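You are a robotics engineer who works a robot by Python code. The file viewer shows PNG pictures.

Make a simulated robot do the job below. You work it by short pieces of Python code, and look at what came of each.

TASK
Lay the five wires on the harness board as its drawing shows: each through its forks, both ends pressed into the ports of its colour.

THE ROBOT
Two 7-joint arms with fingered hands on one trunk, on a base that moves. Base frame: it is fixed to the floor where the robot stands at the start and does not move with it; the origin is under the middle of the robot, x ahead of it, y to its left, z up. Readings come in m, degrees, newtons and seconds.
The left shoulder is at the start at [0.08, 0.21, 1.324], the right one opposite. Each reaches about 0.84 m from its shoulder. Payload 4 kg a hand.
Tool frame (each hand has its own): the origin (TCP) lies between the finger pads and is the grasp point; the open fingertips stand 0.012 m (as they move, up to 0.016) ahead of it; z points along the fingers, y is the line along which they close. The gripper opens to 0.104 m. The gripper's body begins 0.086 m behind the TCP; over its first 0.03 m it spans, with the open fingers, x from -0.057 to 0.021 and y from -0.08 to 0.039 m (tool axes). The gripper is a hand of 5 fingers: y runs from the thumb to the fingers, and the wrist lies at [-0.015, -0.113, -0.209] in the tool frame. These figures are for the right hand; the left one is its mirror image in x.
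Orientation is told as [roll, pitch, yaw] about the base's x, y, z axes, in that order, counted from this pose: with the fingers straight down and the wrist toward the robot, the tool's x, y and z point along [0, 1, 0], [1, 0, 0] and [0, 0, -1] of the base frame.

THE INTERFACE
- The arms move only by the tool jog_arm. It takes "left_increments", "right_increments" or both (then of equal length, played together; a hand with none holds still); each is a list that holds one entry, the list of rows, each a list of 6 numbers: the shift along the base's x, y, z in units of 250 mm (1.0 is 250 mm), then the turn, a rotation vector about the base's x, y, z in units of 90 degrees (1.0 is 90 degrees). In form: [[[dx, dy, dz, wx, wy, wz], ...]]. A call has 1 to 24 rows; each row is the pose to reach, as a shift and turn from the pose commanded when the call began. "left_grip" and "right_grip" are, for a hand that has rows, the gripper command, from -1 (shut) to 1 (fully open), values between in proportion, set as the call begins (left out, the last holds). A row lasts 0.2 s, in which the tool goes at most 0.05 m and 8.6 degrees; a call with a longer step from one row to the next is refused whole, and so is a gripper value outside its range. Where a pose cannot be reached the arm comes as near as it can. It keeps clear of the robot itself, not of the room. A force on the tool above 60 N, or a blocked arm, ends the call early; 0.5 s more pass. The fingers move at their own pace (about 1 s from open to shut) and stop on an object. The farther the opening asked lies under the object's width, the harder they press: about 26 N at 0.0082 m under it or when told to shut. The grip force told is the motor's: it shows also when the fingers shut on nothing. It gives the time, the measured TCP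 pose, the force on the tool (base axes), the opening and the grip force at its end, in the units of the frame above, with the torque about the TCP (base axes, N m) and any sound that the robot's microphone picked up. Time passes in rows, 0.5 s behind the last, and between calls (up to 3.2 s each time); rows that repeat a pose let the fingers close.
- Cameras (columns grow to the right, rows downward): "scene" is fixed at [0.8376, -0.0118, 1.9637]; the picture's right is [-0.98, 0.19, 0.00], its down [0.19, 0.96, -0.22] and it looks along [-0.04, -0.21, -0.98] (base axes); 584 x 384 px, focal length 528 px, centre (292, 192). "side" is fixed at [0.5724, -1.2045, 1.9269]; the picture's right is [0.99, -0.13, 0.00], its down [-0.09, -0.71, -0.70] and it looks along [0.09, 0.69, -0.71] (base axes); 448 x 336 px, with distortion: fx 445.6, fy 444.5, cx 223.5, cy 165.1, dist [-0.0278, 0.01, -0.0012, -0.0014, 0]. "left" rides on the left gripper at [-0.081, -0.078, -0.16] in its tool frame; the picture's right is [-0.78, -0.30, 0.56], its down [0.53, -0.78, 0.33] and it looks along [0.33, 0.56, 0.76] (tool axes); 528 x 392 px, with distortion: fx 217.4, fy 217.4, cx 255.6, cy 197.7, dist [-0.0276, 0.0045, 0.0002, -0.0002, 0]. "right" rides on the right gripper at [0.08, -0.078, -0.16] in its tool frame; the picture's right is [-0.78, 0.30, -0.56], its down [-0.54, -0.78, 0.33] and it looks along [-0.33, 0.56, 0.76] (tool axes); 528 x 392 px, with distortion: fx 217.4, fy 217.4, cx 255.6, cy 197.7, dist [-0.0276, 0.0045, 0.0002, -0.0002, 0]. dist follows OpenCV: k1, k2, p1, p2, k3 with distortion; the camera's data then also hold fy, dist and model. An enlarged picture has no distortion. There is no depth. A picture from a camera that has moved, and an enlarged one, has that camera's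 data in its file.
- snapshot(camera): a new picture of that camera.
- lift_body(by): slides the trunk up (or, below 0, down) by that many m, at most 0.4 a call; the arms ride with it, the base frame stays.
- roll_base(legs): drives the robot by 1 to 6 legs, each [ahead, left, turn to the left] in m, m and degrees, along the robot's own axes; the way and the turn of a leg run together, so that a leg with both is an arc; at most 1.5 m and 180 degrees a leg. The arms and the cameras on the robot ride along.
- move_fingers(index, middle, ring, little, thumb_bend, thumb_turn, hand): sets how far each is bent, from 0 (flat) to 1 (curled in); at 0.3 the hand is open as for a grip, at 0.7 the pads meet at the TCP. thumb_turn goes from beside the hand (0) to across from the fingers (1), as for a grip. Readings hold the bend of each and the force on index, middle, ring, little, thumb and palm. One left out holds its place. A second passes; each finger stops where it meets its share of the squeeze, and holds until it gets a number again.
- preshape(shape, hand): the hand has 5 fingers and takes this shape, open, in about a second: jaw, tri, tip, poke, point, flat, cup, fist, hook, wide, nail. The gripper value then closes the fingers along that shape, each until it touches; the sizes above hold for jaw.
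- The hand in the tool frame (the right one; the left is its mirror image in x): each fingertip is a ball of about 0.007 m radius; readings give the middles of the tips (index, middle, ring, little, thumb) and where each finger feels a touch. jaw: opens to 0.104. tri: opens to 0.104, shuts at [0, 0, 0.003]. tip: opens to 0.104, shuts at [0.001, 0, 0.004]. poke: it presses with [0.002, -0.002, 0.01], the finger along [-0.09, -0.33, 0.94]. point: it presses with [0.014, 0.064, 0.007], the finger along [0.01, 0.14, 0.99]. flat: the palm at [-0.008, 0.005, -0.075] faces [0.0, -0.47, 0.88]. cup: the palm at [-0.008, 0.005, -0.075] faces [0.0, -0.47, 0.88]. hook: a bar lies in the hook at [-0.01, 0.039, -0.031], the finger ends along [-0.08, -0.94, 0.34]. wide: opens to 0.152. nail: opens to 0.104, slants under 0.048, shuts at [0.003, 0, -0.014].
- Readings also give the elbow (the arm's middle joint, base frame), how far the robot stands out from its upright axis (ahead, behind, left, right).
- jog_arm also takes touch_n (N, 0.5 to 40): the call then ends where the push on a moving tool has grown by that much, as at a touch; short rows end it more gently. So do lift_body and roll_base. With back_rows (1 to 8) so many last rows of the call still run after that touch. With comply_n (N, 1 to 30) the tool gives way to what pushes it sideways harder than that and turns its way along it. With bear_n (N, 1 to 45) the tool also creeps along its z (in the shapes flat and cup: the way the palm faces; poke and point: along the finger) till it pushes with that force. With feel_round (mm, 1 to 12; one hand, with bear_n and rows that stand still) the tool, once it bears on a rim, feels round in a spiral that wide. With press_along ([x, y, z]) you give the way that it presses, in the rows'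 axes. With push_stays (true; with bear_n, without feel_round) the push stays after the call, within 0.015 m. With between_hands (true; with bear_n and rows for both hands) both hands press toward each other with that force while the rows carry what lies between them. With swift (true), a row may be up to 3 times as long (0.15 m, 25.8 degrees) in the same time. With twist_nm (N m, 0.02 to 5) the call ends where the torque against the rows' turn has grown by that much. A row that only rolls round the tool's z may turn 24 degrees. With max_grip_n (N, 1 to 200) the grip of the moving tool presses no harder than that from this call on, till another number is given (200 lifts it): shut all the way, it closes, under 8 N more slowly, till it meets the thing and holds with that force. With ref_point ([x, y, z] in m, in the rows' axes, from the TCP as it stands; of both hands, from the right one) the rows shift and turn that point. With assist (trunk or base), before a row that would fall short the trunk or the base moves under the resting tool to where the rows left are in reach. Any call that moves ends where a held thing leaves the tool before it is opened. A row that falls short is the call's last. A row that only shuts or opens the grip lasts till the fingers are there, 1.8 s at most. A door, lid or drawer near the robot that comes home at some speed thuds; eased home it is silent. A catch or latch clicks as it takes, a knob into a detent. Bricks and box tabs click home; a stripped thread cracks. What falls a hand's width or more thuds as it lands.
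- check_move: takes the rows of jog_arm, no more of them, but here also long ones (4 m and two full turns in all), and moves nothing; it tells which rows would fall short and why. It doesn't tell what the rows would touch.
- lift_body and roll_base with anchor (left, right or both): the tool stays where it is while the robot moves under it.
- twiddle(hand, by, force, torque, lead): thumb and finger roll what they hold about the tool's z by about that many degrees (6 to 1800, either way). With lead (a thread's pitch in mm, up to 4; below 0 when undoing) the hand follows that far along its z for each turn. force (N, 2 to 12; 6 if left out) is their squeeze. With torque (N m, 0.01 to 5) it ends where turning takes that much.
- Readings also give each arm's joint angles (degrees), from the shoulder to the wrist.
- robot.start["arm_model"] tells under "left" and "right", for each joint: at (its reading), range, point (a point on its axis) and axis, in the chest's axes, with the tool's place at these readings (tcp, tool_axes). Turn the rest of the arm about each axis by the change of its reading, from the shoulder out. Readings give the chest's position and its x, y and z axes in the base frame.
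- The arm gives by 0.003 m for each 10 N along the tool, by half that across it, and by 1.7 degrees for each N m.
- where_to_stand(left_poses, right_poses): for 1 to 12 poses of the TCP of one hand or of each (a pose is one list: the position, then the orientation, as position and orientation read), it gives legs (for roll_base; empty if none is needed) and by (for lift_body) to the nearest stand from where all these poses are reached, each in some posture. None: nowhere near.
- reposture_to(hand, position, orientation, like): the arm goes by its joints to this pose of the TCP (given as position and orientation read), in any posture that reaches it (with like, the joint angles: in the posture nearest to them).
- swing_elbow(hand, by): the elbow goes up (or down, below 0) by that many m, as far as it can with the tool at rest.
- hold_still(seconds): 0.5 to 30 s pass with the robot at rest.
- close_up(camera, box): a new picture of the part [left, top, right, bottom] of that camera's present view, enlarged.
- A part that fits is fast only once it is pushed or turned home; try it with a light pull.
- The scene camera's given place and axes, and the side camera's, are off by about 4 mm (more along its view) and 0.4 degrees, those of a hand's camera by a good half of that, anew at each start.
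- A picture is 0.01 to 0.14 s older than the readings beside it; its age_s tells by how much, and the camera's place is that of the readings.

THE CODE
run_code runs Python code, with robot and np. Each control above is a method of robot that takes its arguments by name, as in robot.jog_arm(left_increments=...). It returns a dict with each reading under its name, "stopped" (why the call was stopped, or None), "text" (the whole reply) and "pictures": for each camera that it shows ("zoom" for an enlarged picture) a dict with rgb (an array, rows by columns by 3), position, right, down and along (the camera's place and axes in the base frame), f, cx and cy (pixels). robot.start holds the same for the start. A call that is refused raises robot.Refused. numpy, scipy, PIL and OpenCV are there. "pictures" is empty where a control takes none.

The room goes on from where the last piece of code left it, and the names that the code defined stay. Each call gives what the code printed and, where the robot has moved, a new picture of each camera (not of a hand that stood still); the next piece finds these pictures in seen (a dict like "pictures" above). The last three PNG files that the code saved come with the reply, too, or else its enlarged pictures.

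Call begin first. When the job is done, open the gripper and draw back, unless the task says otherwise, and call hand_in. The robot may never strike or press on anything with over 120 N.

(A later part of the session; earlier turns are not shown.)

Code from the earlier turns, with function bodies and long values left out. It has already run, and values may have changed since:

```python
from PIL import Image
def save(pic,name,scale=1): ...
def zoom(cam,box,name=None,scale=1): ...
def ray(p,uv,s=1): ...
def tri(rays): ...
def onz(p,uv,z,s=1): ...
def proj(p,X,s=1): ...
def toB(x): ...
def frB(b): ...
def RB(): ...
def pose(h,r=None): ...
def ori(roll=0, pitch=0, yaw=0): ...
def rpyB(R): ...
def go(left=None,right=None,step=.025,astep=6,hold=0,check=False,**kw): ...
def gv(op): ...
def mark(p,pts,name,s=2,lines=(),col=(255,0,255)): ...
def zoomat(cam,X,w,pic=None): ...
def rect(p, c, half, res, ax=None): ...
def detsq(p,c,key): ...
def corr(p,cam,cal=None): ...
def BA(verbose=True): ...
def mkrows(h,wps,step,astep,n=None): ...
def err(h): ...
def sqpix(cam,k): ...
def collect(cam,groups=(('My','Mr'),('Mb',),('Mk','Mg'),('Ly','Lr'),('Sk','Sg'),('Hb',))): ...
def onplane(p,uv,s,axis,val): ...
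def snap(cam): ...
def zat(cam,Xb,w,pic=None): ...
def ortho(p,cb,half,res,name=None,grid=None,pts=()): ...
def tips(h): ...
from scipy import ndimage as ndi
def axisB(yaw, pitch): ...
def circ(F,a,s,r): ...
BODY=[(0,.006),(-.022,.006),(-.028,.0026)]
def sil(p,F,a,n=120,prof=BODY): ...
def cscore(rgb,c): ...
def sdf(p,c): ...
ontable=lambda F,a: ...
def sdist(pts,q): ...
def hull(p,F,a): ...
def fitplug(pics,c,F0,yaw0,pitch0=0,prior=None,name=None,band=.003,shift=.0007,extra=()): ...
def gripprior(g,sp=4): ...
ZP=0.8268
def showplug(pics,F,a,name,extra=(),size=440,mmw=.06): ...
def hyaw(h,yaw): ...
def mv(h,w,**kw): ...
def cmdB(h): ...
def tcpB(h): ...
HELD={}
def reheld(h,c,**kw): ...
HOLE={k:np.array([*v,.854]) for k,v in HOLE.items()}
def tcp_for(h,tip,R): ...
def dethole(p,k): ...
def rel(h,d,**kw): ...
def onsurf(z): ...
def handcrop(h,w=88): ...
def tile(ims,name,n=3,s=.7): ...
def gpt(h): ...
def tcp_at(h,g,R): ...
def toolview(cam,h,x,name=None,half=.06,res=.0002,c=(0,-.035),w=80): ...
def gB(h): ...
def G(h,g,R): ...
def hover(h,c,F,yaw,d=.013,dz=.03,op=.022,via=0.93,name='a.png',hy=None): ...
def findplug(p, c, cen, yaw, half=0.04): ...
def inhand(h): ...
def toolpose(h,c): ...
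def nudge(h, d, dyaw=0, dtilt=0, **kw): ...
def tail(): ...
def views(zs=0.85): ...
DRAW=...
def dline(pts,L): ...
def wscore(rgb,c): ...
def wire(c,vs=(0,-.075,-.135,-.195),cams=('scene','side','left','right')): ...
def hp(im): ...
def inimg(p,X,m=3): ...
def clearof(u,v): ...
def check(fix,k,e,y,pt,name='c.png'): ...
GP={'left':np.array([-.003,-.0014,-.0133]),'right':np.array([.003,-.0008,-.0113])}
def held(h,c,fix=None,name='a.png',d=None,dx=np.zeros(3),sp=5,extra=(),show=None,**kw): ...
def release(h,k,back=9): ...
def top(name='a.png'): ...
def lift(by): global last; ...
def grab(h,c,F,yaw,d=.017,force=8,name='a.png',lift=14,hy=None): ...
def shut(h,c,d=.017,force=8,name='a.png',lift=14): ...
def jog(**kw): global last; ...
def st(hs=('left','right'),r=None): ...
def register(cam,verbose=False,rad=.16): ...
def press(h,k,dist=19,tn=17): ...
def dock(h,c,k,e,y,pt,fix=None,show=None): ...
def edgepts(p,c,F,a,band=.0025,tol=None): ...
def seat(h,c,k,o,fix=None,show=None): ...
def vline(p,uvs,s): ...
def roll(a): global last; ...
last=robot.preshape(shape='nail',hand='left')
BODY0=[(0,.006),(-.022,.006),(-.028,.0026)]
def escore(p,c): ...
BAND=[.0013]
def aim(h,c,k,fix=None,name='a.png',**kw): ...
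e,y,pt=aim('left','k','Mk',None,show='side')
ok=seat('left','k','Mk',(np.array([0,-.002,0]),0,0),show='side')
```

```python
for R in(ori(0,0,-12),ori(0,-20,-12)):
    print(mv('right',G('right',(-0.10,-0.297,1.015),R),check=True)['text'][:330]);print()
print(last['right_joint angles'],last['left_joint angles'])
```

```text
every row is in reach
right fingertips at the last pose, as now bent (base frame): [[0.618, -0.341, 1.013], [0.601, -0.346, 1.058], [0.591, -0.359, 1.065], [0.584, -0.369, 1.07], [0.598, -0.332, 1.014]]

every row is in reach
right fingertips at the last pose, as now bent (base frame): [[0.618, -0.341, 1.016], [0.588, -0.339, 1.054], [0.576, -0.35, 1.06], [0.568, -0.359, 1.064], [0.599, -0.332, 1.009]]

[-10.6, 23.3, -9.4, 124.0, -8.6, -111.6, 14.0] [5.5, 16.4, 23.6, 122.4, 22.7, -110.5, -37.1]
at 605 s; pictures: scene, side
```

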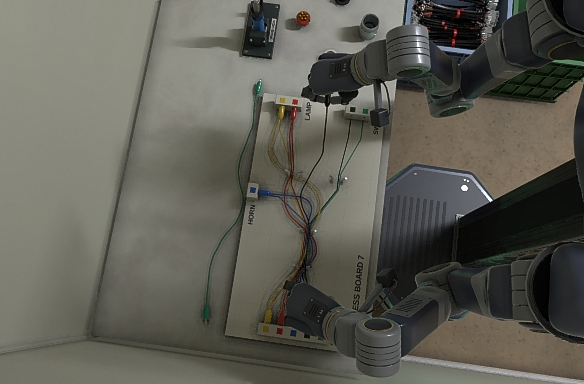

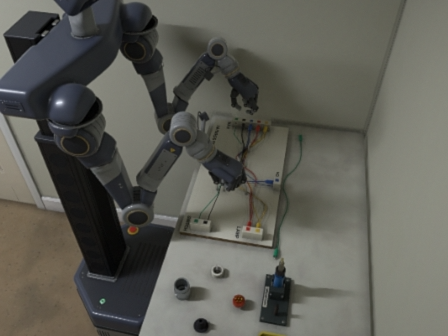

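```python
def wire(c,vs=(0,-.075,-.135,-.195),cams=('scene','side','left','right'),z0=.836,ur=(-.09,.09)):
    full={cm:snap(cm) for cm in cams};out=[]
    for v0 in vs:
        us=np.arange(*ur,.001);zs=np.arange(z0,.98,.001);A,B=np.meshgrid(us,zs);Xb=np.stack([A,A*0+v0,B],-1).reshape(-1,3);X=frB(Xb)
        tot=np.zeros(len(X));per={}
        for cm in cams:
            p=full[cm];cen=frB([np.mean(ur),v0,.87]);dep=(cen-p['position'])@p['along'];q=proj(p,cen)[0];Hh,Ww=p['rgb'].shape[:2]
            if dep<.05 or not(-60<q[0]<Ww+60 and -60<q[1]<Hh+60): continue
            z=zat(cm,[np.mean(ur),v0,.89],int(min(Ww-2,max(Ww/6+1,.24*p['f']/dep))),p)
            q=proj(z,X);s=ndi.map_coordinates(wscore(z['rgb'],c),[q[:,1],q[:,0]],order=1)
            ob=toB(z['position']);hit=ob+(Xb-ob)*((.8346-ob[2])/(Xb[:,2]-ob[2]))[:,None]
            s=s*np.where(dline(hit[:,:2],DRAW[c])<.0028,.45,1)*((X-z['position'])@z['along']>.03)
            per[cm]=s;tot+=s
        t=ndi.gaussian_filter(tot.reshape(A.shape),1).ravel();i=np.argmax(t)
        out.append(Xb[i]);print('v %.0f: u %.0f h %.0f'%(v0*1000,Xb[i,0]*1000,(Xb[i,2]-.8346)*1000),{k:round(float(s[i]),1) for k,s in per.items()})
    return out
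wire('k',vs=(-.195,),cams=('scene','left','right'),z0=.865)
mv('right',G('right',(-0.03,-0.31,1.025),ori(0,-8,-4)),step=.01)
mv('right',G('right',(-0.10,-0.297,1.02),ori(0,-15,-12)),step=.01,hold=3);st();print(last['right_joint angles'])
w=wire('k',vs=(-.195,),cams=('scene','left','right'),z0=.865,ur=(-.11,.03))
def views(zs=0.85,c=(-.02,-0.13,0.87)):
    z=zat('scene',(0,-0.12,zs),330)
    ortho(z,(0.0,-0.12,zs),(.27,.125),.00055,'a.png')
    z=zat('left',c,230);b=np.array(Image.fromarray(z['rgb'].astype(np.uint8)).resize((740,550),Image.LANCZOS))
    Image.fromarray((255*(b/255.)**.75).astype(np.uint8)).save('b.png')
views()
```

```text
v -195: u 6 h 67 {'scene': 1.0, 'left': 1.0, 'right': 0.8}
L g [-0.0227  0.0651  0.9698] rpy [  0.  -0. -21.] F [-0.2  0.7 -0.4] open 0.0187 ff [0.0, 0.0, 0.1, 0.0, 0.0, 0.0] elb [-0.28  0.01  0.93]
R g [-0.1009 -0.2976  1.0184] rpy [  0. -15. -12.] F [-0.6  0.1 -0.8] open 0.0069 ff [7.3, 0.1, 0.1, 0.1, 7.0, 0.0] elb [-0.35 -0.42  0.92]
[-27.1, 2.2, -28.1, 141.8, -48.6, -108.7, 35.3]
v -195: u -56 h 97 {'scene': 1.0, 'left': 1.0, 'right': 1.0}
at 609 s; pictures: scene, right, side, a.png, b.png
```

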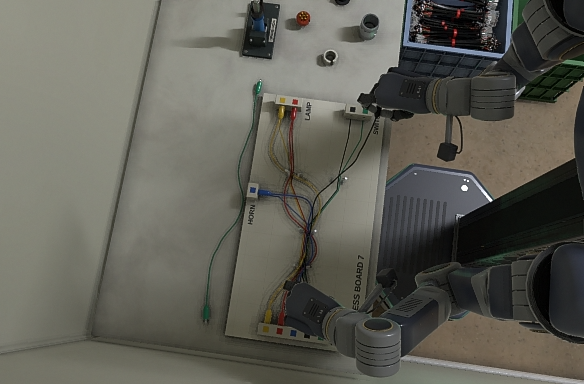

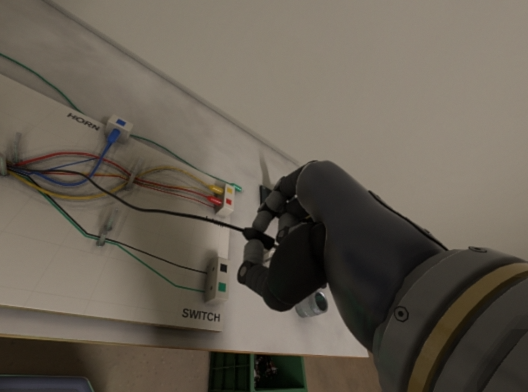

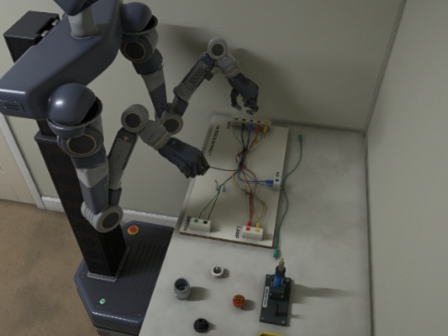

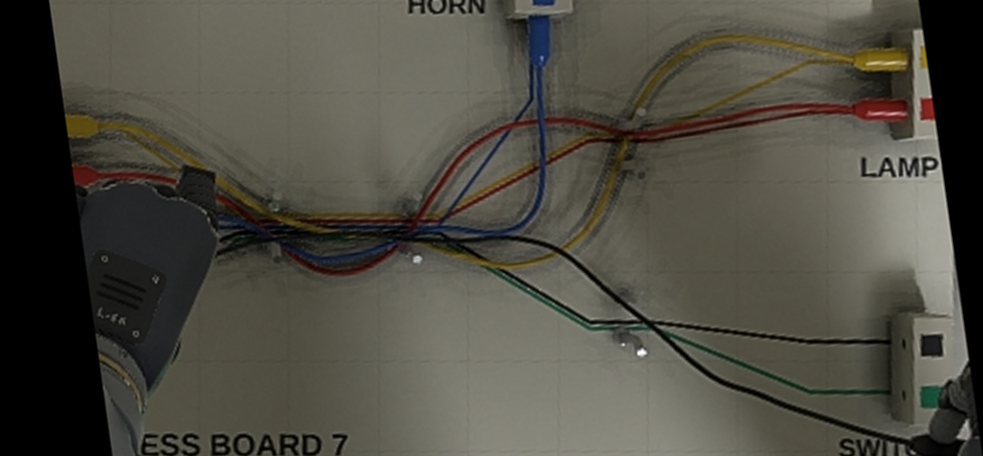

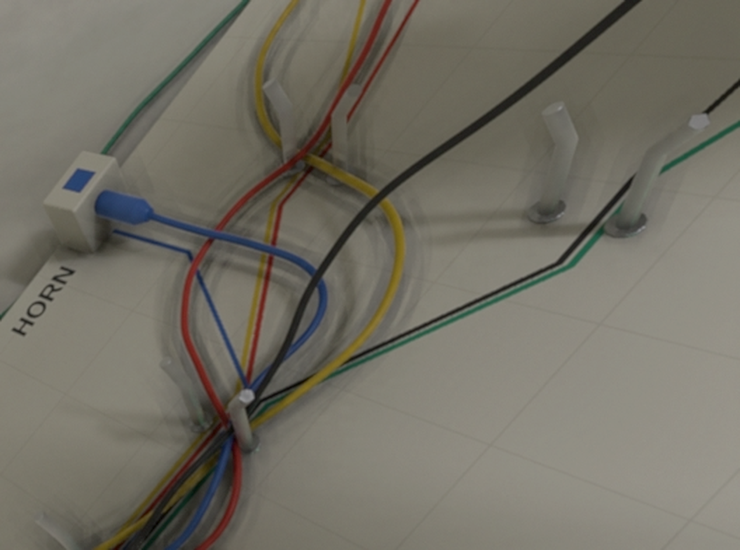

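```python
mv('right',G('right',(-0.11,-0.322,0.97),ori(0,-18,-12)),step=.008,hold=3)
w=wire('k',vs=(-.195,),cams=('scene','left','right'),z0=.862,ur=(-.11,.03));views()
```

```text
v -195: u -46 h 52 {'scene': 1.0, 'left': 1.0, 'right': 1.0}
at 611 s; pictures: scene, right, side, a.png, b.png
```

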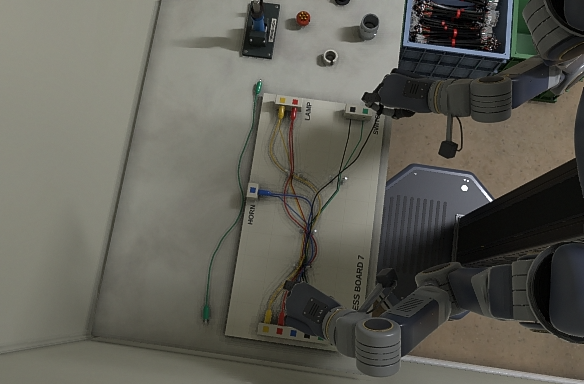

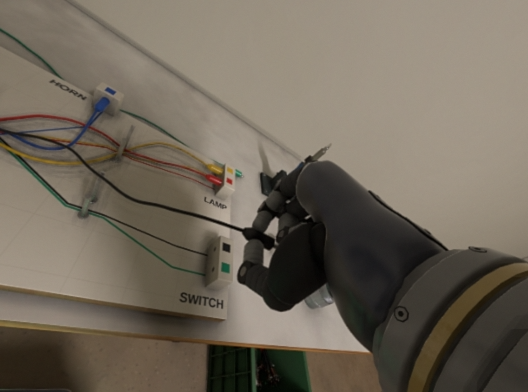

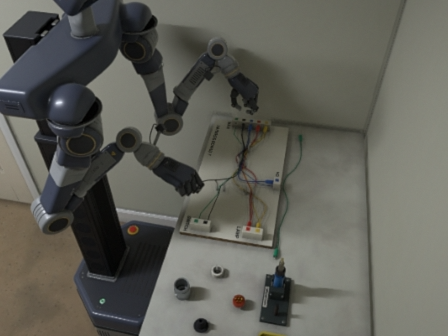

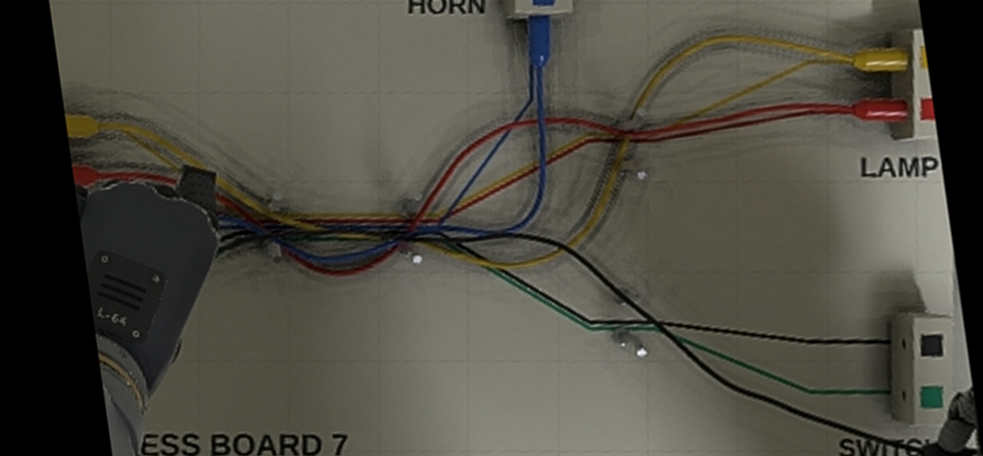

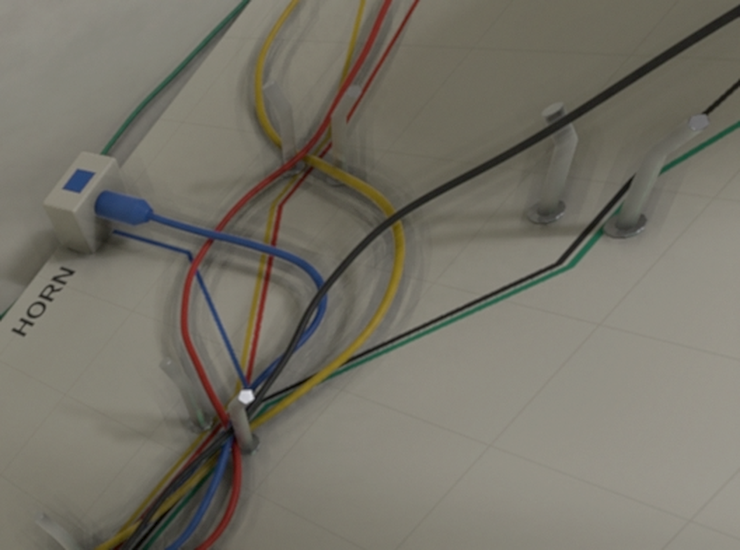

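```python
mv('right',[G('right',(-0.122,-0.34,0.935),ori(0,-20,-10)),G('right',(-0.118,-0.345,0.905),ori(0,-20,-8))],step=.008,hold=2)
w=wire('k',vs=(-.195,),cams=('scene','left','right'),z0=.838,ur=(-.11,.03))
R=ori(0,-20,-2);t=tcp_for('right',HOLE['Sk']+[0,.012,.004],R)
mv('right',[G('right',(-0.075,-0.305,0.89),ori(0,-20,-3)),(t,R)],step=.007,astep=4,hold=2);st(['right']);print(last['right_joint angles'])
views()
BAND[0]=.0015
HELD['right']=(np.array([-.0138,.0003,-.0114]),np.array([-1.,0.035,0]))
e,y,pt=aim('right','k','Sk','scene',name='c.png')
```

```text
v -195: u -48 h 20 {'scene': 1.0, 'left': 1.0, 'right': 1.0}
R g [-0.065  -0.3074  0.8576] rpy [  0. -20.  -2.] F [-0.2  0.6  0. ] open 0.0063 ff [5.9, 0.1, 0.1, 0.1, 5.7, 0.0] elb [-0.49 -0.48  0.97]
[-29.4, -28.2, -5.4, 120.5, -42.9, -48.6, 50.4]
held right F [-0.0644 -0.3247  0.8562] yaw 182.7 pitch 3.2 n 106 [0.3  0.16] tool F [-13.4   0.7 -11.1] tip [-23.2   1.7 -11.3] tcp-cmd [-1.7 -1.4 -0.4]
hole - tip mm [ -0.  -10.5  -2.7]
at 617 s; pictures: scene, right, side, a.png, b.png, c.png
```

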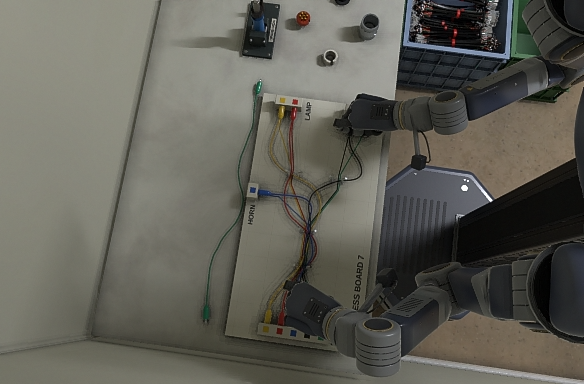

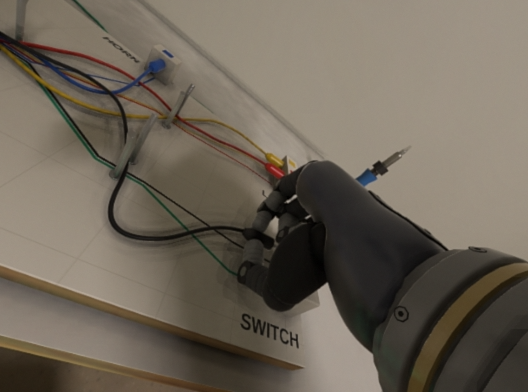

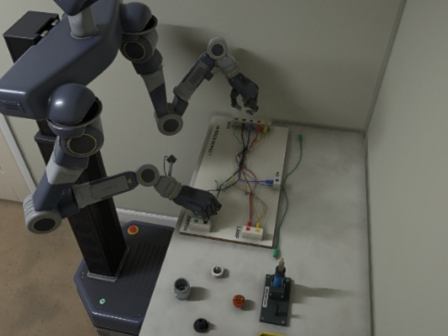

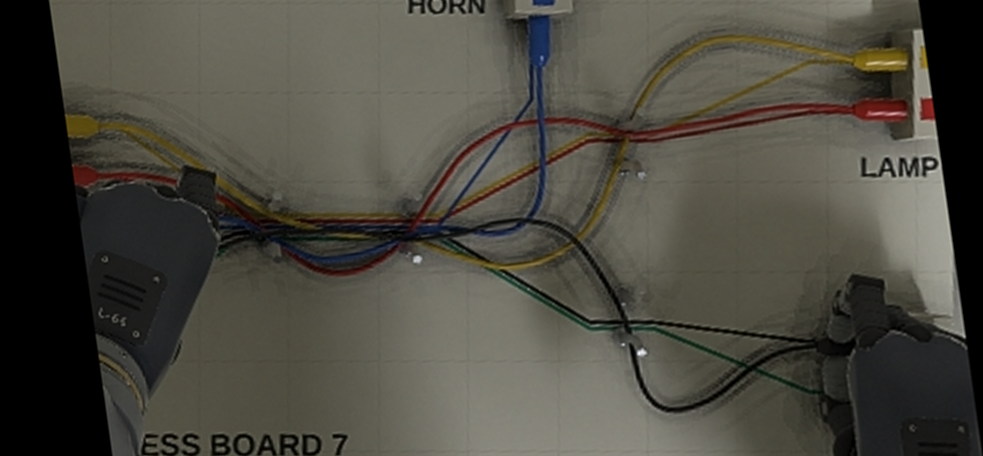

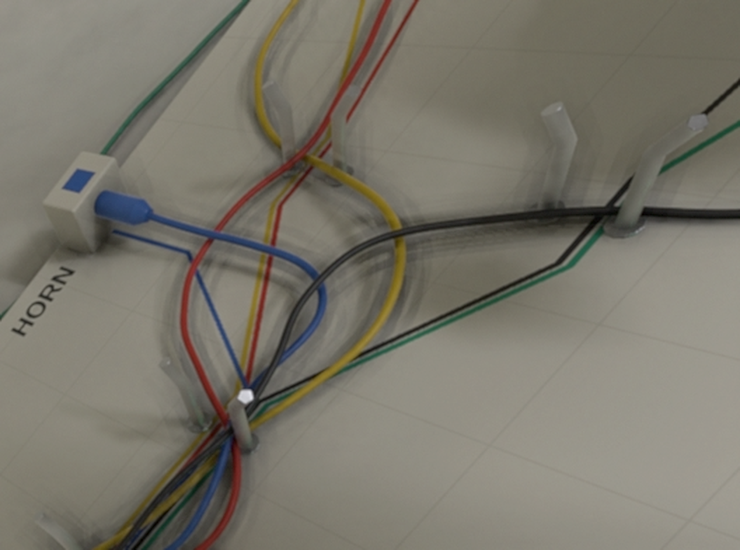

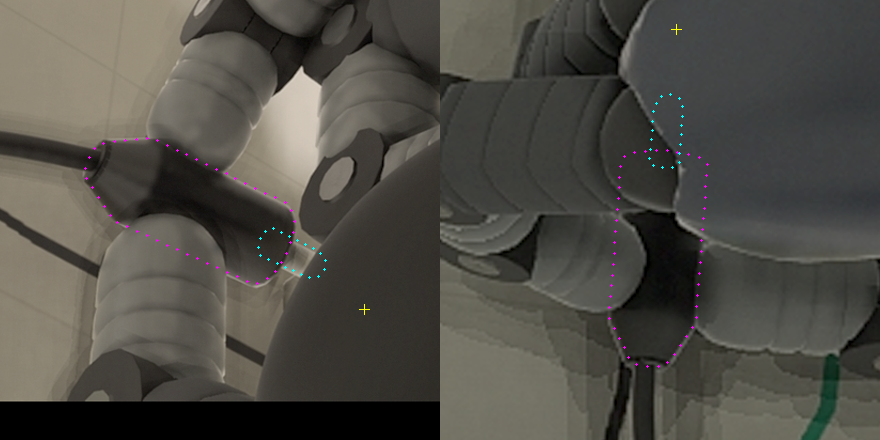

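```python
import inspect
st()
print(e,y,pt)
```

```text
L g [-0.0229  0.065   0.9699] rpy [  0.  -0. -21.] F [-0.5  0.3 -0.4] open 0.0187 ff [0.0, 0.0, 0.0, 0.1, 0.0, 0.0] elb [-0.28  0.01  0.93]
R g [-0.065  -0.3074  0.8576] rpy [  0. -20.  -2.] F [-0.2  0.6  0. ] open 0.0063 ff [5.9, 0.1, 0.1, 0.1, 5.7, 0.0] elb [-0.49 -0.48  0.97]
[-0.     -0.0105 -0.0027] 182.7 3.2
at 617 s; pictures: none, as the robot has not moved
```

```python
o=dock('right','k','Sk',e,y,pt,fix='scene');print(o)
```

```text
held right F [-0.0639 -0.3323  0.854 ] yaw -179.0 pitch 1.5 n 109 [0.43 0.06] tool F [-13.4   0.8 -11.1] tip [-23.2   1.7 -11.3] tcp-cmd [-1.6 -1.4 -0.6]
hole - tip mm [-0.2 -2.9 -0.2]
R g [-0.0662 -0.3213  0.8538] rpy [  2. -19.  -5.] F [ 0.7  1.8 -0.1] open 0.0063 ff [6.5, 0.1, 0.0, 0.1, 5.8, 0.0] elb [-0.5  -0.48  0.97]
{'stopped': 'stopped in row 9 (right hand): the force'}
held right F [-0.0637 -0.3376  0.8541] yaw -176.9 pitch 3.6 n 107 [0.4  0.14] tool F [-13.1   1.6 -11.3] tip [-22.8   3.1 -11.7] tcp-cmd [ 0.6 -0.1  3. ]
hole - tip mm [-0.8  2.4 -0.7]
(array([-0.0008,  0.0024, -0.0007]), np.float64(-176.9), np.float64(3.6))
at 620 s; pictures: scene, right, side, a.png
```

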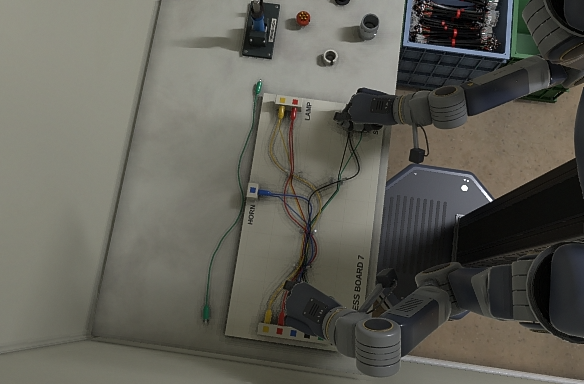

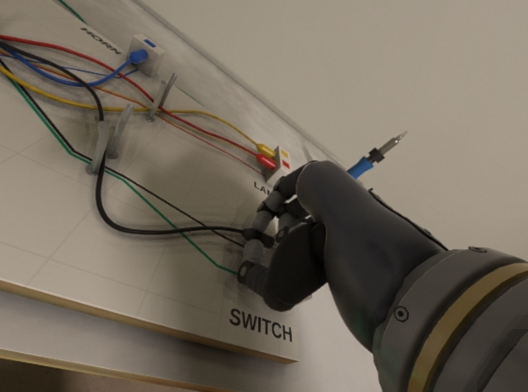

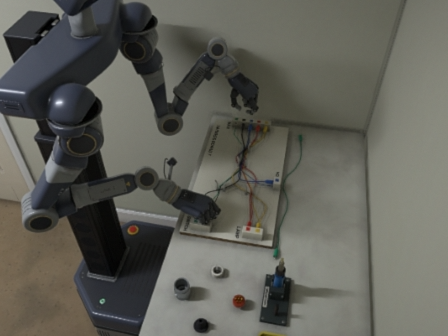

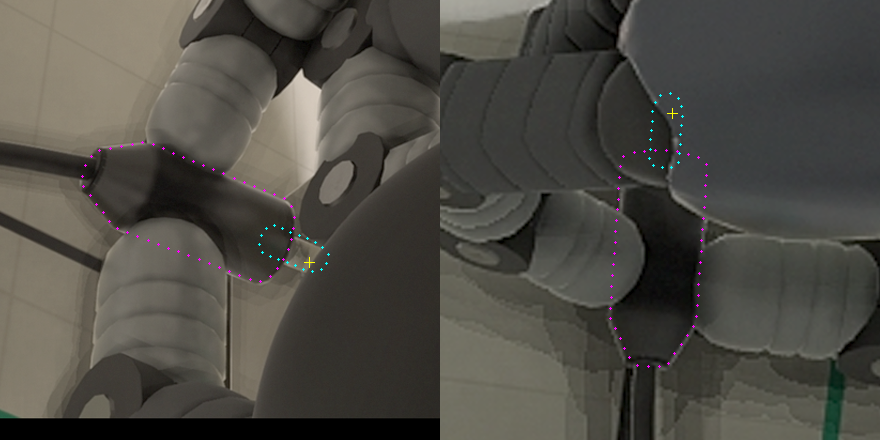

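```python
ok=seat('right','k','Sk',o,fix='scene');print(ok)
```

```text
LAG right [-0.061  -0.3433  0.8402] [-0.0577 -0.3346  0.8437]
R g [-0.0628 -0.3318  0.8573] rpy [  2. -19.  -4.] F [ 1.9 15.3 -0.1] open 0.0055 ff [19.1, 0.1, 0.0, 0.1, 15.3, 0.0] elb [-0.5  -0.49  0.98]
{'heard': 'snap'}
held right F [-0.0639 -0.3452  0.8547] yaw -181.0 pitch -0.9 n 119 [0.39 0.01] tool F [ -9.8  -0.2 -10.4] tip [-19.6   0.2 -10.4] tcp-cmd [1.5 7.9 5.1]
hole - tip mm [ 0.1 10.  -0.6]
True
at 625 s; pictures: scene, right, side, b.png
```

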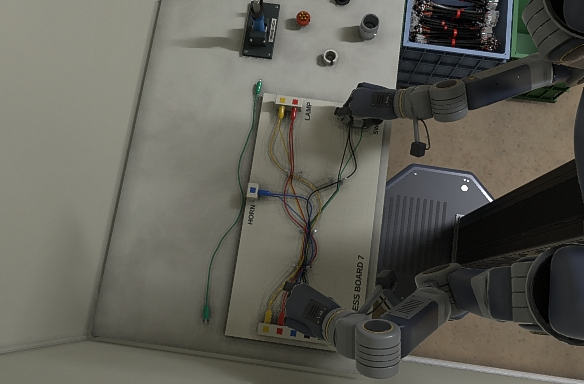

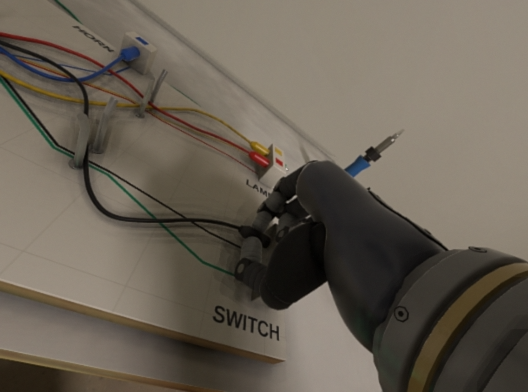

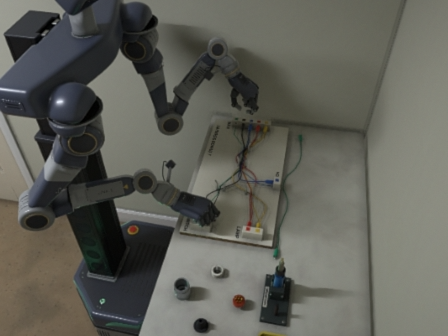

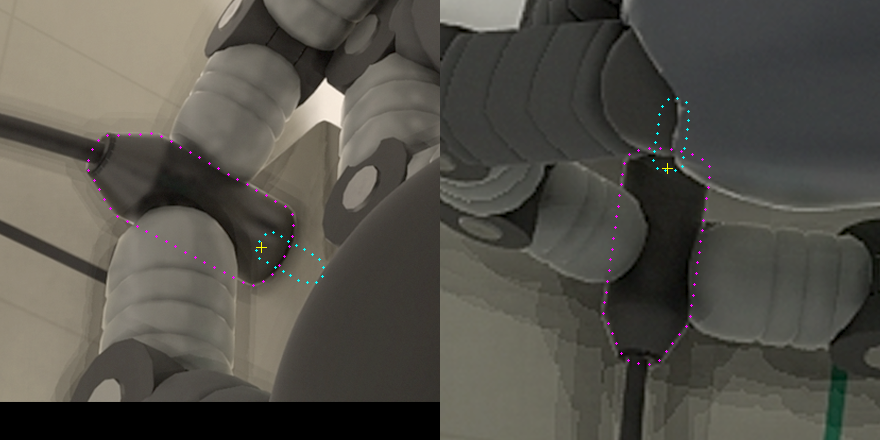

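```python
release('right','Sk',back=10)
```

```text
axial -0.0
axial 1.1
axial 3.9
R g [-0.0651 -0.3272  0.8572] rpy [  2. -20.  -4.] F [-0.8  1.1  3.8] open 0.0186 ff [0.1, 3.7, 0.0, 0.0, 0.0, 0.0] elb [-0.5  -0.48  0.98]
R g [-0.0716 -0.3246  0.9045] rpy [  2. -20.  -5.] F [ 0.  -0.3  0.6] open 0.0186 ff [0.0, 0.1, 0.0, 0.0, 0.0, 0.0] elb [-0.49 -0.48  0.97]
at 633 s; pictures: scene, right, side
```

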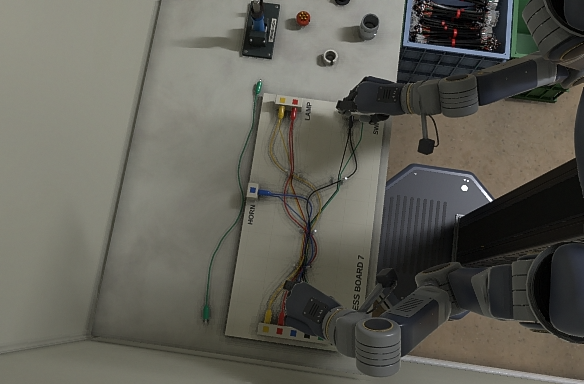

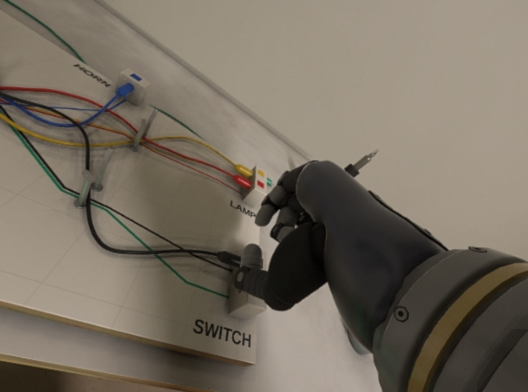

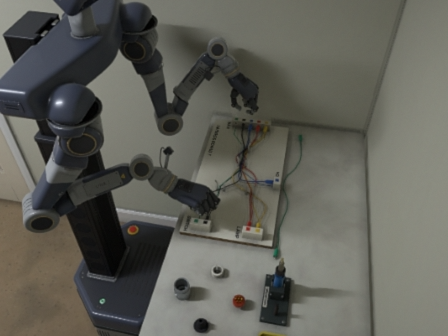

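```python
BODY[:]=BODY0;BAND[0]=.003
mv('right',[G('right',(-0.07,-0.33,0.97),ori(0,-10,-5)),G('right',(-0.07,-0.38,1.0),ori(0,0,-5))])
st()
top('a.png')
z=zat('scene',(-0.02,-0.2,.85),200);ortho(z,(-0.01,-0.2,0.845),(.18,.125),.0004,'b.png',.05)
```

```text
L g [-0.0212  0.0663  0.971 ] rpy [  0.  -0. -21.] F [-0.3  0.3  0.6] open 0.0187 ff [0.0, 0.1, 0.0, 0.0, 0.0, 0.1] elb [-0.28  0.01  0.93]
R g [-0.0683 -0.3801  1.0032] rpy [ 0. -0. -5.] F [ 0.  -0.1  0. ] open 0.0186 ff [0.0, 0.0, 0.0, 0.0, 0.1, 0.0] elb [-0.32 -0.39  0.92]
at 635 s; pictures: scene, right, side, a.png, b.png
```

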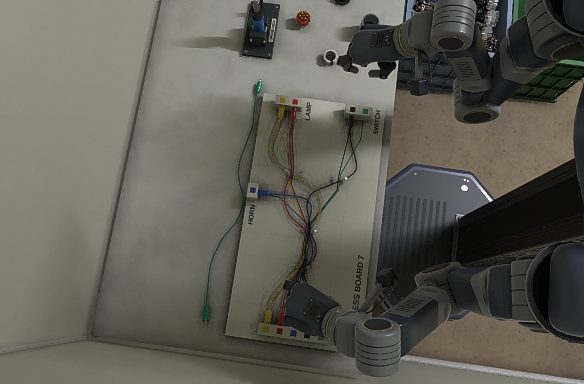

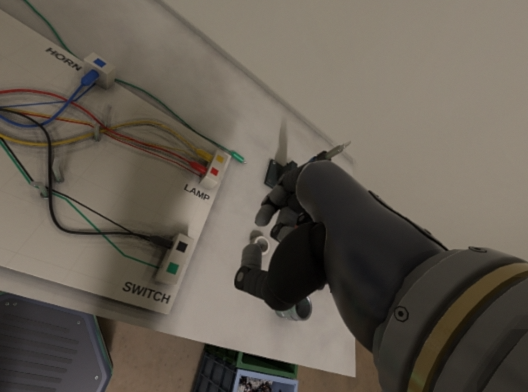

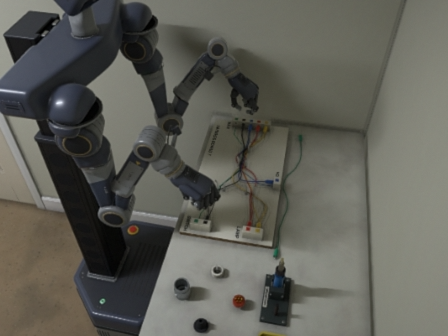

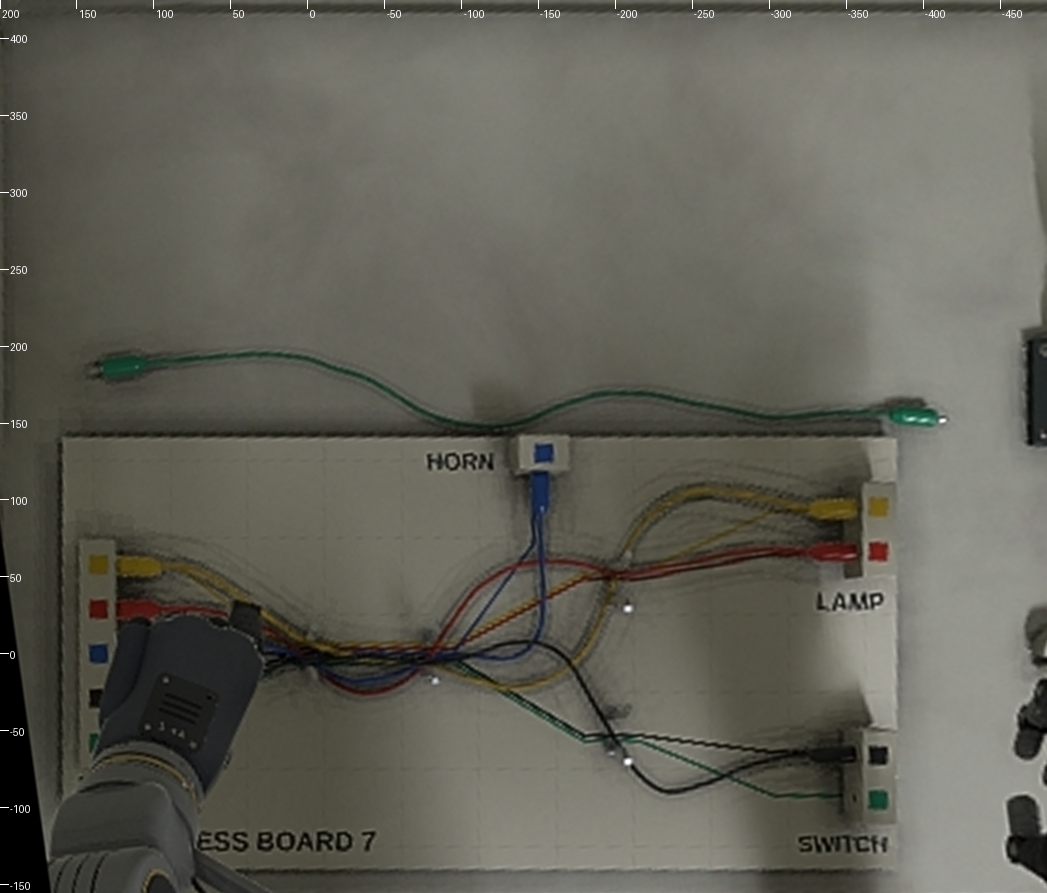

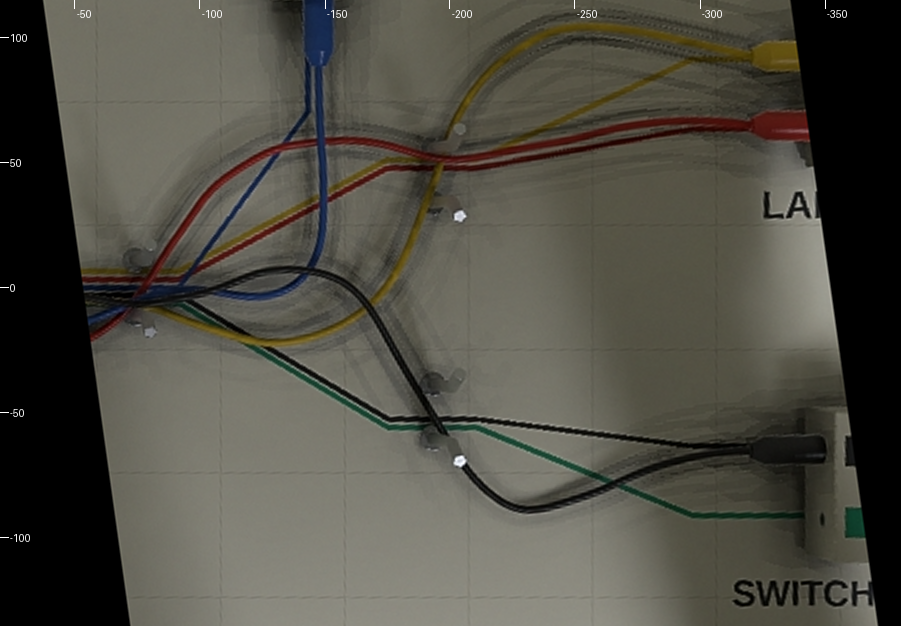

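```python
cen=np.array([.186,.12,ZP]);oL=findplug(zat('scene',cen,98),'g',cen,3);print(oL)
cen=np.array([.155,-.395,ZP]);oR=findplug(zat('scene',cen,98),'g',cen,175);print(oR)
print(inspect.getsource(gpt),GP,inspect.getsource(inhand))
gl=oL[0]-axisB(oL[1],0)*.014;gr=oR[0]-axisB(oR[1],0)*.012
print(gl,gr)
print(go(left=[(np.r_[gl[:2],.96],ori(0,0,0))],right=[(np.r_[gr[:2],.99],ori(0,0,0))],check=True)['text'])
```

```text
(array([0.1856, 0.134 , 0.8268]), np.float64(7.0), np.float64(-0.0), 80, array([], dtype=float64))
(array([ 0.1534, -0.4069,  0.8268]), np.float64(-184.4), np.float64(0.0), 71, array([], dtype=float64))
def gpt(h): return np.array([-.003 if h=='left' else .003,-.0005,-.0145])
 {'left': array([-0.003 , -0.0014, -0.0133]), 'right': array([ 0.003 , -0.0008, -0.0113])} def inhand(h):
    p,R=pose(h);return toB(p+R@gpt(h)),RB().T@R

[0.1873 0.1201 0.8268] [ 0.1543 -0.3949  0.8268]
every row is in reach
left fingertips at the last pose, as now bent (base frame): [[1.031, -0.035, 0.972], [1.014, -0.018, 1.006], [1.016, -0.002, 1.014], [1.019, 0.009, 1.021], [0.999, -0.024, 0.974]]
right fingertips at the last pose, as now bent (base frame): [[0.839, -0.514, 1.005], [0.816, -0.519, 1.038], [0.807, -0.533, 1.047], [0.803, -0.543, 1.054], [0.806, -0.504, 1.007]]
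at 635 s; pictures: scene, side, 2252_zoom.png, 2254_zoom.png
```

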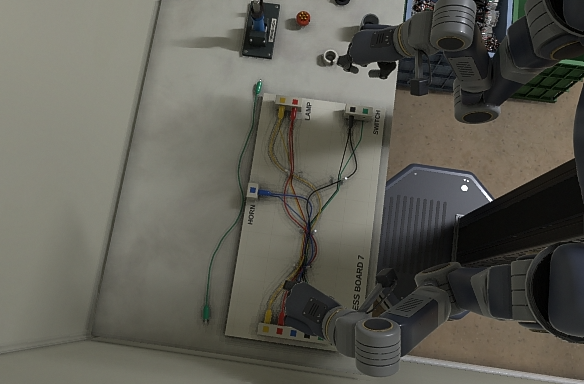

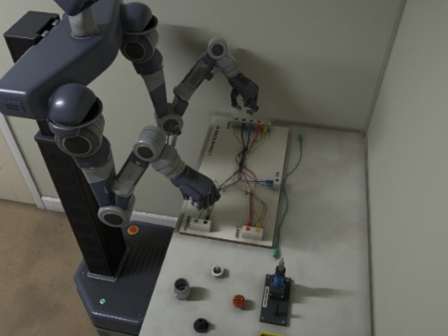

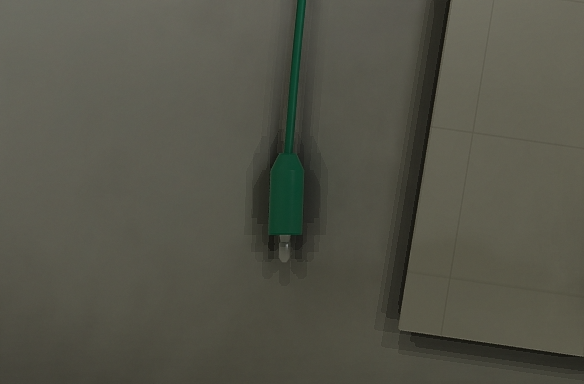

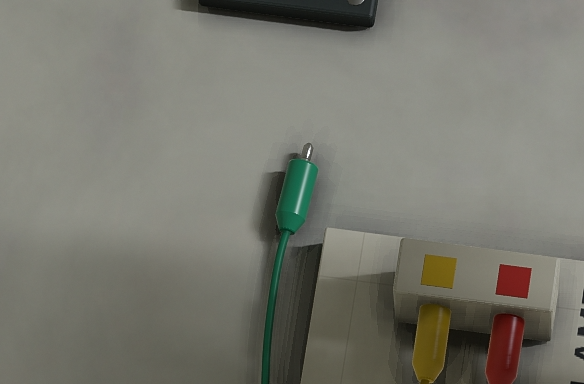

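```python
go(left=[(np.array([.10,.09,.97]),ori(0,0,-8)),(np.r_[gl[:2],.93],ori(0,0,3))],right=[(np.array([.06,-.385,.99]),ori(0,0,0)),(np.r_[gr[:2],.93],ori(0,0,0))])
for h in ('left','right'):
    last=robot.preshape(shape='tip',hand=h)
go(left=(np.r_[gl[:2],.865],ori(0,0,3)),right=(np.r_[gr[:2],.865],ori(0,0,0)),step=.015,hold=3,left_grip=gv(.026),right_grip=gv(.026))
st();print(tcpB('left'),tcpB('right'))
ims=[zat(h,g,150)['rgb'] for h,g in (('left',gl+[0,0,.015]),('right',gr+[0,0,.015]))]
Image.fromarray(np.hstack(ims).astype(np.uint8)).save('a.png')
for h in ('left','right'):
    print([k for k in last if k.startswith(h)])
```

```text
L g [0.184  0.121  0.8777] rpy [ 0. -0.  4.] F [-0.4 -0.  -0.2] open 0.0275 ff [0.0, 0.0, 0.0, 0.0, 0.1, 0.1] elb [-0.19  0.02  0.97]
R g [ 0.1559 -0.3914  0.8808] rpy [ 0. -0. -0.] F [ 0.2 -0.6 -0.5] open 0.0243 ff [0.0, 0.1, 0.0, 0.1, 0.0, 0.1] elb [-0.23 -0.38  0.95]
[0.1843 0.1241 0.8632] [ 0.1565 -0.3944  0.8663]
['left_position', 'left_orientation', 'left_contact_force', 'left_mean force', 'left_torque', 'left_opening', 'left_grasp_force', 'left_shape', 'left_bend', 'left_finger forces', 'left_fingertips', 'left_joint angles', 'left_elbow', "left joints allow a turn about the tool's z of"]
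['right_position', 'right_orientation', 'right_contact_force', 'right_mean force', 'right_torque', 'right_opening', 'right_grasp_force', 'right_shape', 'right_bend', 'right_finger forces', 'right_fingertips', 'right_joint angles', 'right_elbow', "right joints allow a turn about the tool's z of"]
at 642 s; pictures: scene, right, left, side, a.png
```

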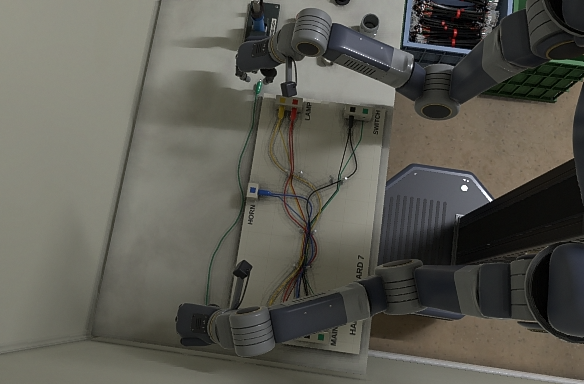

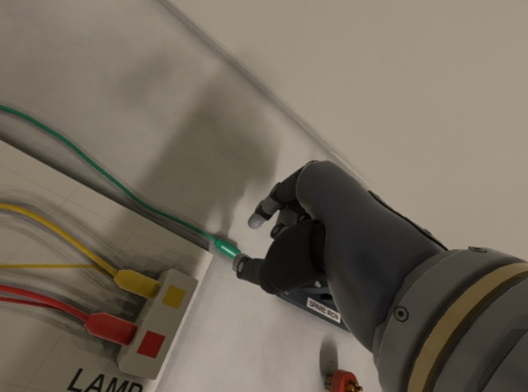

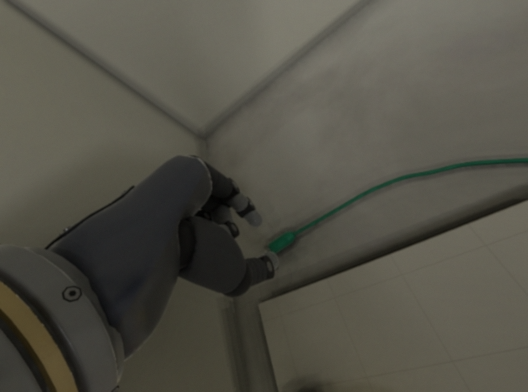

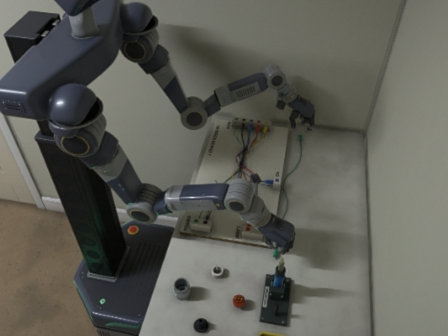

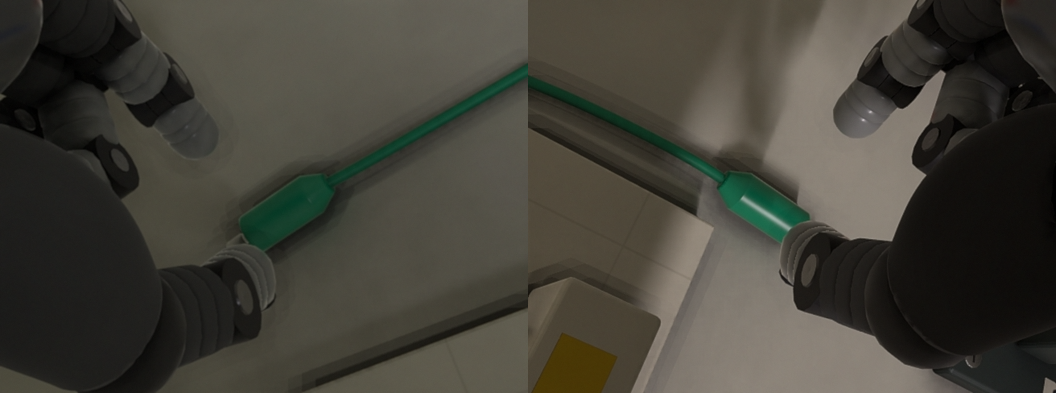

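```python
for h,g in (('left',gl),('right',gr)):
    mv(h,(np.r_[g[:2],.845],None),step=.005,hold=2,touch_n=3)
    off=cmdB(h)-tcpB(h);print(h,off,last['stopped'])
    mv(h,(np.r_[g[:2]+.7*off[:2],.826],None),step=.002,touch_n=2.5);st([h]);print(tcpB(h),[toB(t) for t in last[h+'_fingertips']], last.get(h+'_touch'))
ims=[zat(h,g,130)['rgb'] for h,g in (('left',gl),('right',gr))]
Image.fromarray(np.hstack(ims).astype(np.uint8)).save('a.png')
```

```text
left [ 0.0032 -0.0038 -0.0003] None
L g [0.1868 0.1201 0.847 ] rpy [ 0. -0.  4.] F [0.3 0.2 0.8] open 0.028 ff [0.1, 0.0, 0.0, 0.0, 0.1, 0.1] elb [-0.2   0.02  0.96]
{'stopped': 'stopped in row 9 (left hand): the force '}
[0.1871 0.1232 0.8325] [array([-0.7926, -0.1529,  0.0045]), array([-0.7772, -0.1735, -0.047 ]), array([-0.7615, -0.1719, -0.0548]), array([-0.7497, -0.1687, -0.0617]), array([-0.7798, -0.1922,  0.003 ])] None
right [-0.0012 -0.0006 -0.0015] None
R g [ 0.1554 -0.3913  0.8479] rpy [ 0. -0. -0.] F [1.  0.7 0.4] open 0.0244 ff [0.0, 0.1, 0.1, 0.1, 0.0, 0.0] elb [-0.25 -0.38  0.94]
{'stopped': 'stopped in row 10 (right hand): the forc'}
[ 0.1559 -0.3943  0.8334] [array([-0.7936, -0.1538,  0.0037]), array([-0.7944, -0.179 , -0.0475]), array([-0.8077, -0.1879, -0.0554]), array([-0.818 , -0.1911, -0.062 ]), array([-0.7802, -0.1926,  0.0032])] None
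at 650 s; pictures: scene, right, left, side, a.png
```

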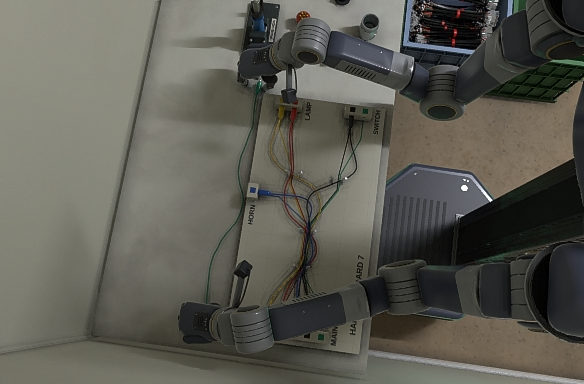

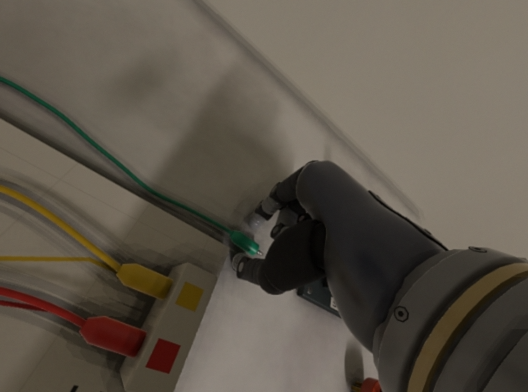

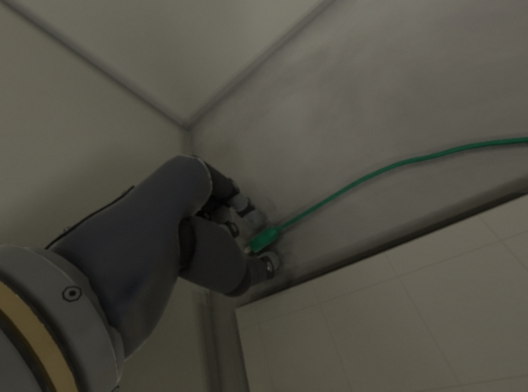

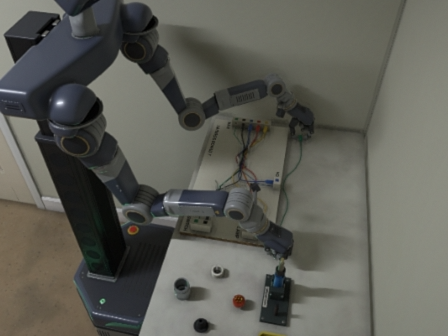

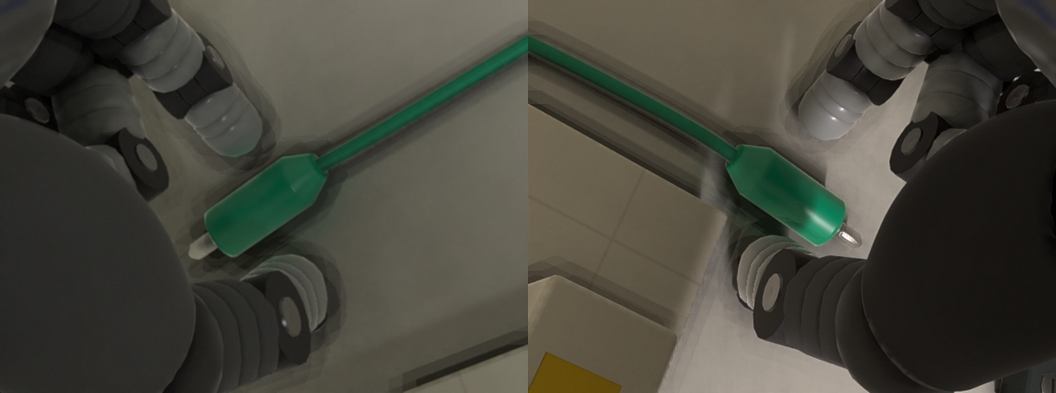

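```python
go(left=(cmdB('left')+[0,0,.0005],None),right=(cmdB('right')+[0,0,.0005],None),hold=5,left_grip=-1,right_grip=-1,max_grip_n=6);st()
if 0.004<last['left_opening']<.016 and 0.004<last['right_opening']<.016:
    l0,r0=cmdB('left').copy(),cmdB('right').copy()
    go(left=[(l0+[0.002,-.001,.003],None),(l0+[.035,-.010,.003],ori(0,0,0)),(l0+[.035,-.010,0.0003],None)],right=[(r0+[.002,0,.003],None),(r0+[.060,.002,.003],None),(r0+[.060,.002,0.0003],None)],step=.008,hold=1);st()
    go(left=(cmdB('left'),None),right=(cmdB('right'),None),hold=3,left_grip=gv(.026),right_grip=gv(.026))
    go(left=(cmdB('left')+[0,0,.08],None),right=(cmdB('right')+[0,0,.08],None),step=.015);st()
ims=[zat(h,np.r_[tcpB(h)[:2],ZP],200)['rgb'] for h in ('left','right')]
Image.fromarray(np.hstack(ims).astype(np.uint8)).save('a.png')
```

```text
L g [0.1855 0.1196 0.8469] rpy [ 0. -0.  4.] F [0.1 0.4 2.1] open 0.0069 ff [5.4, 0.0, 0.0, 0.1, 4.6, 0.1] elb [-0.2   0.02  0.96]
R g [ 0.1553 -0.3914  0.8484] rpy [ 0. -0. -0.] F [-0.2  0.7  0.1] open 0.0042 ff [6.1, 0.1, 0.0, 0.1, 6.0, 0.0] elb [-0.25 -0.38  0.94]
L g [0.2212 0.1098 0.8482] rpy [ 0.  0. -0.] F [-0.4 -0.3 -0.3] open 0.0068 ff [4.6, 0.0, 0.0, 0.0, 4.2, 0.0] elb [-0.17  0.02  0.98]
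R g [ 0.2143 -0.3907  0.85  ] rpy [ 0. -0. -0.] F [-0.5 -0.5  3. ] open 0.0043 ff [5.2, 0.0, 0.1, 0.0, 6.1, 0.1] elb [-0.19 -0.38  0.97]
L g [0.2213 0.1108 0.9277] rpy [0. 0. 0.] F [-0.1 -0.1 -0.2] open 0.024 ff [0.0, 0.0, 0.0, 0.1, 0.0, 0.0] elb [-0.15  0.03  1.  ]
R g [ 0.2143 -0.3911  0.9271] rpy [ 0. -0. -0.] F [-0.6 -0.4 -0.4] open 0.0238 ff [0.0, 0.0, 0.0, 0.0, 0.0, 0.1] elb [-0.17 -0.38  0.99]
at 659 s; pictures: scene, right, left, side, a.png
```

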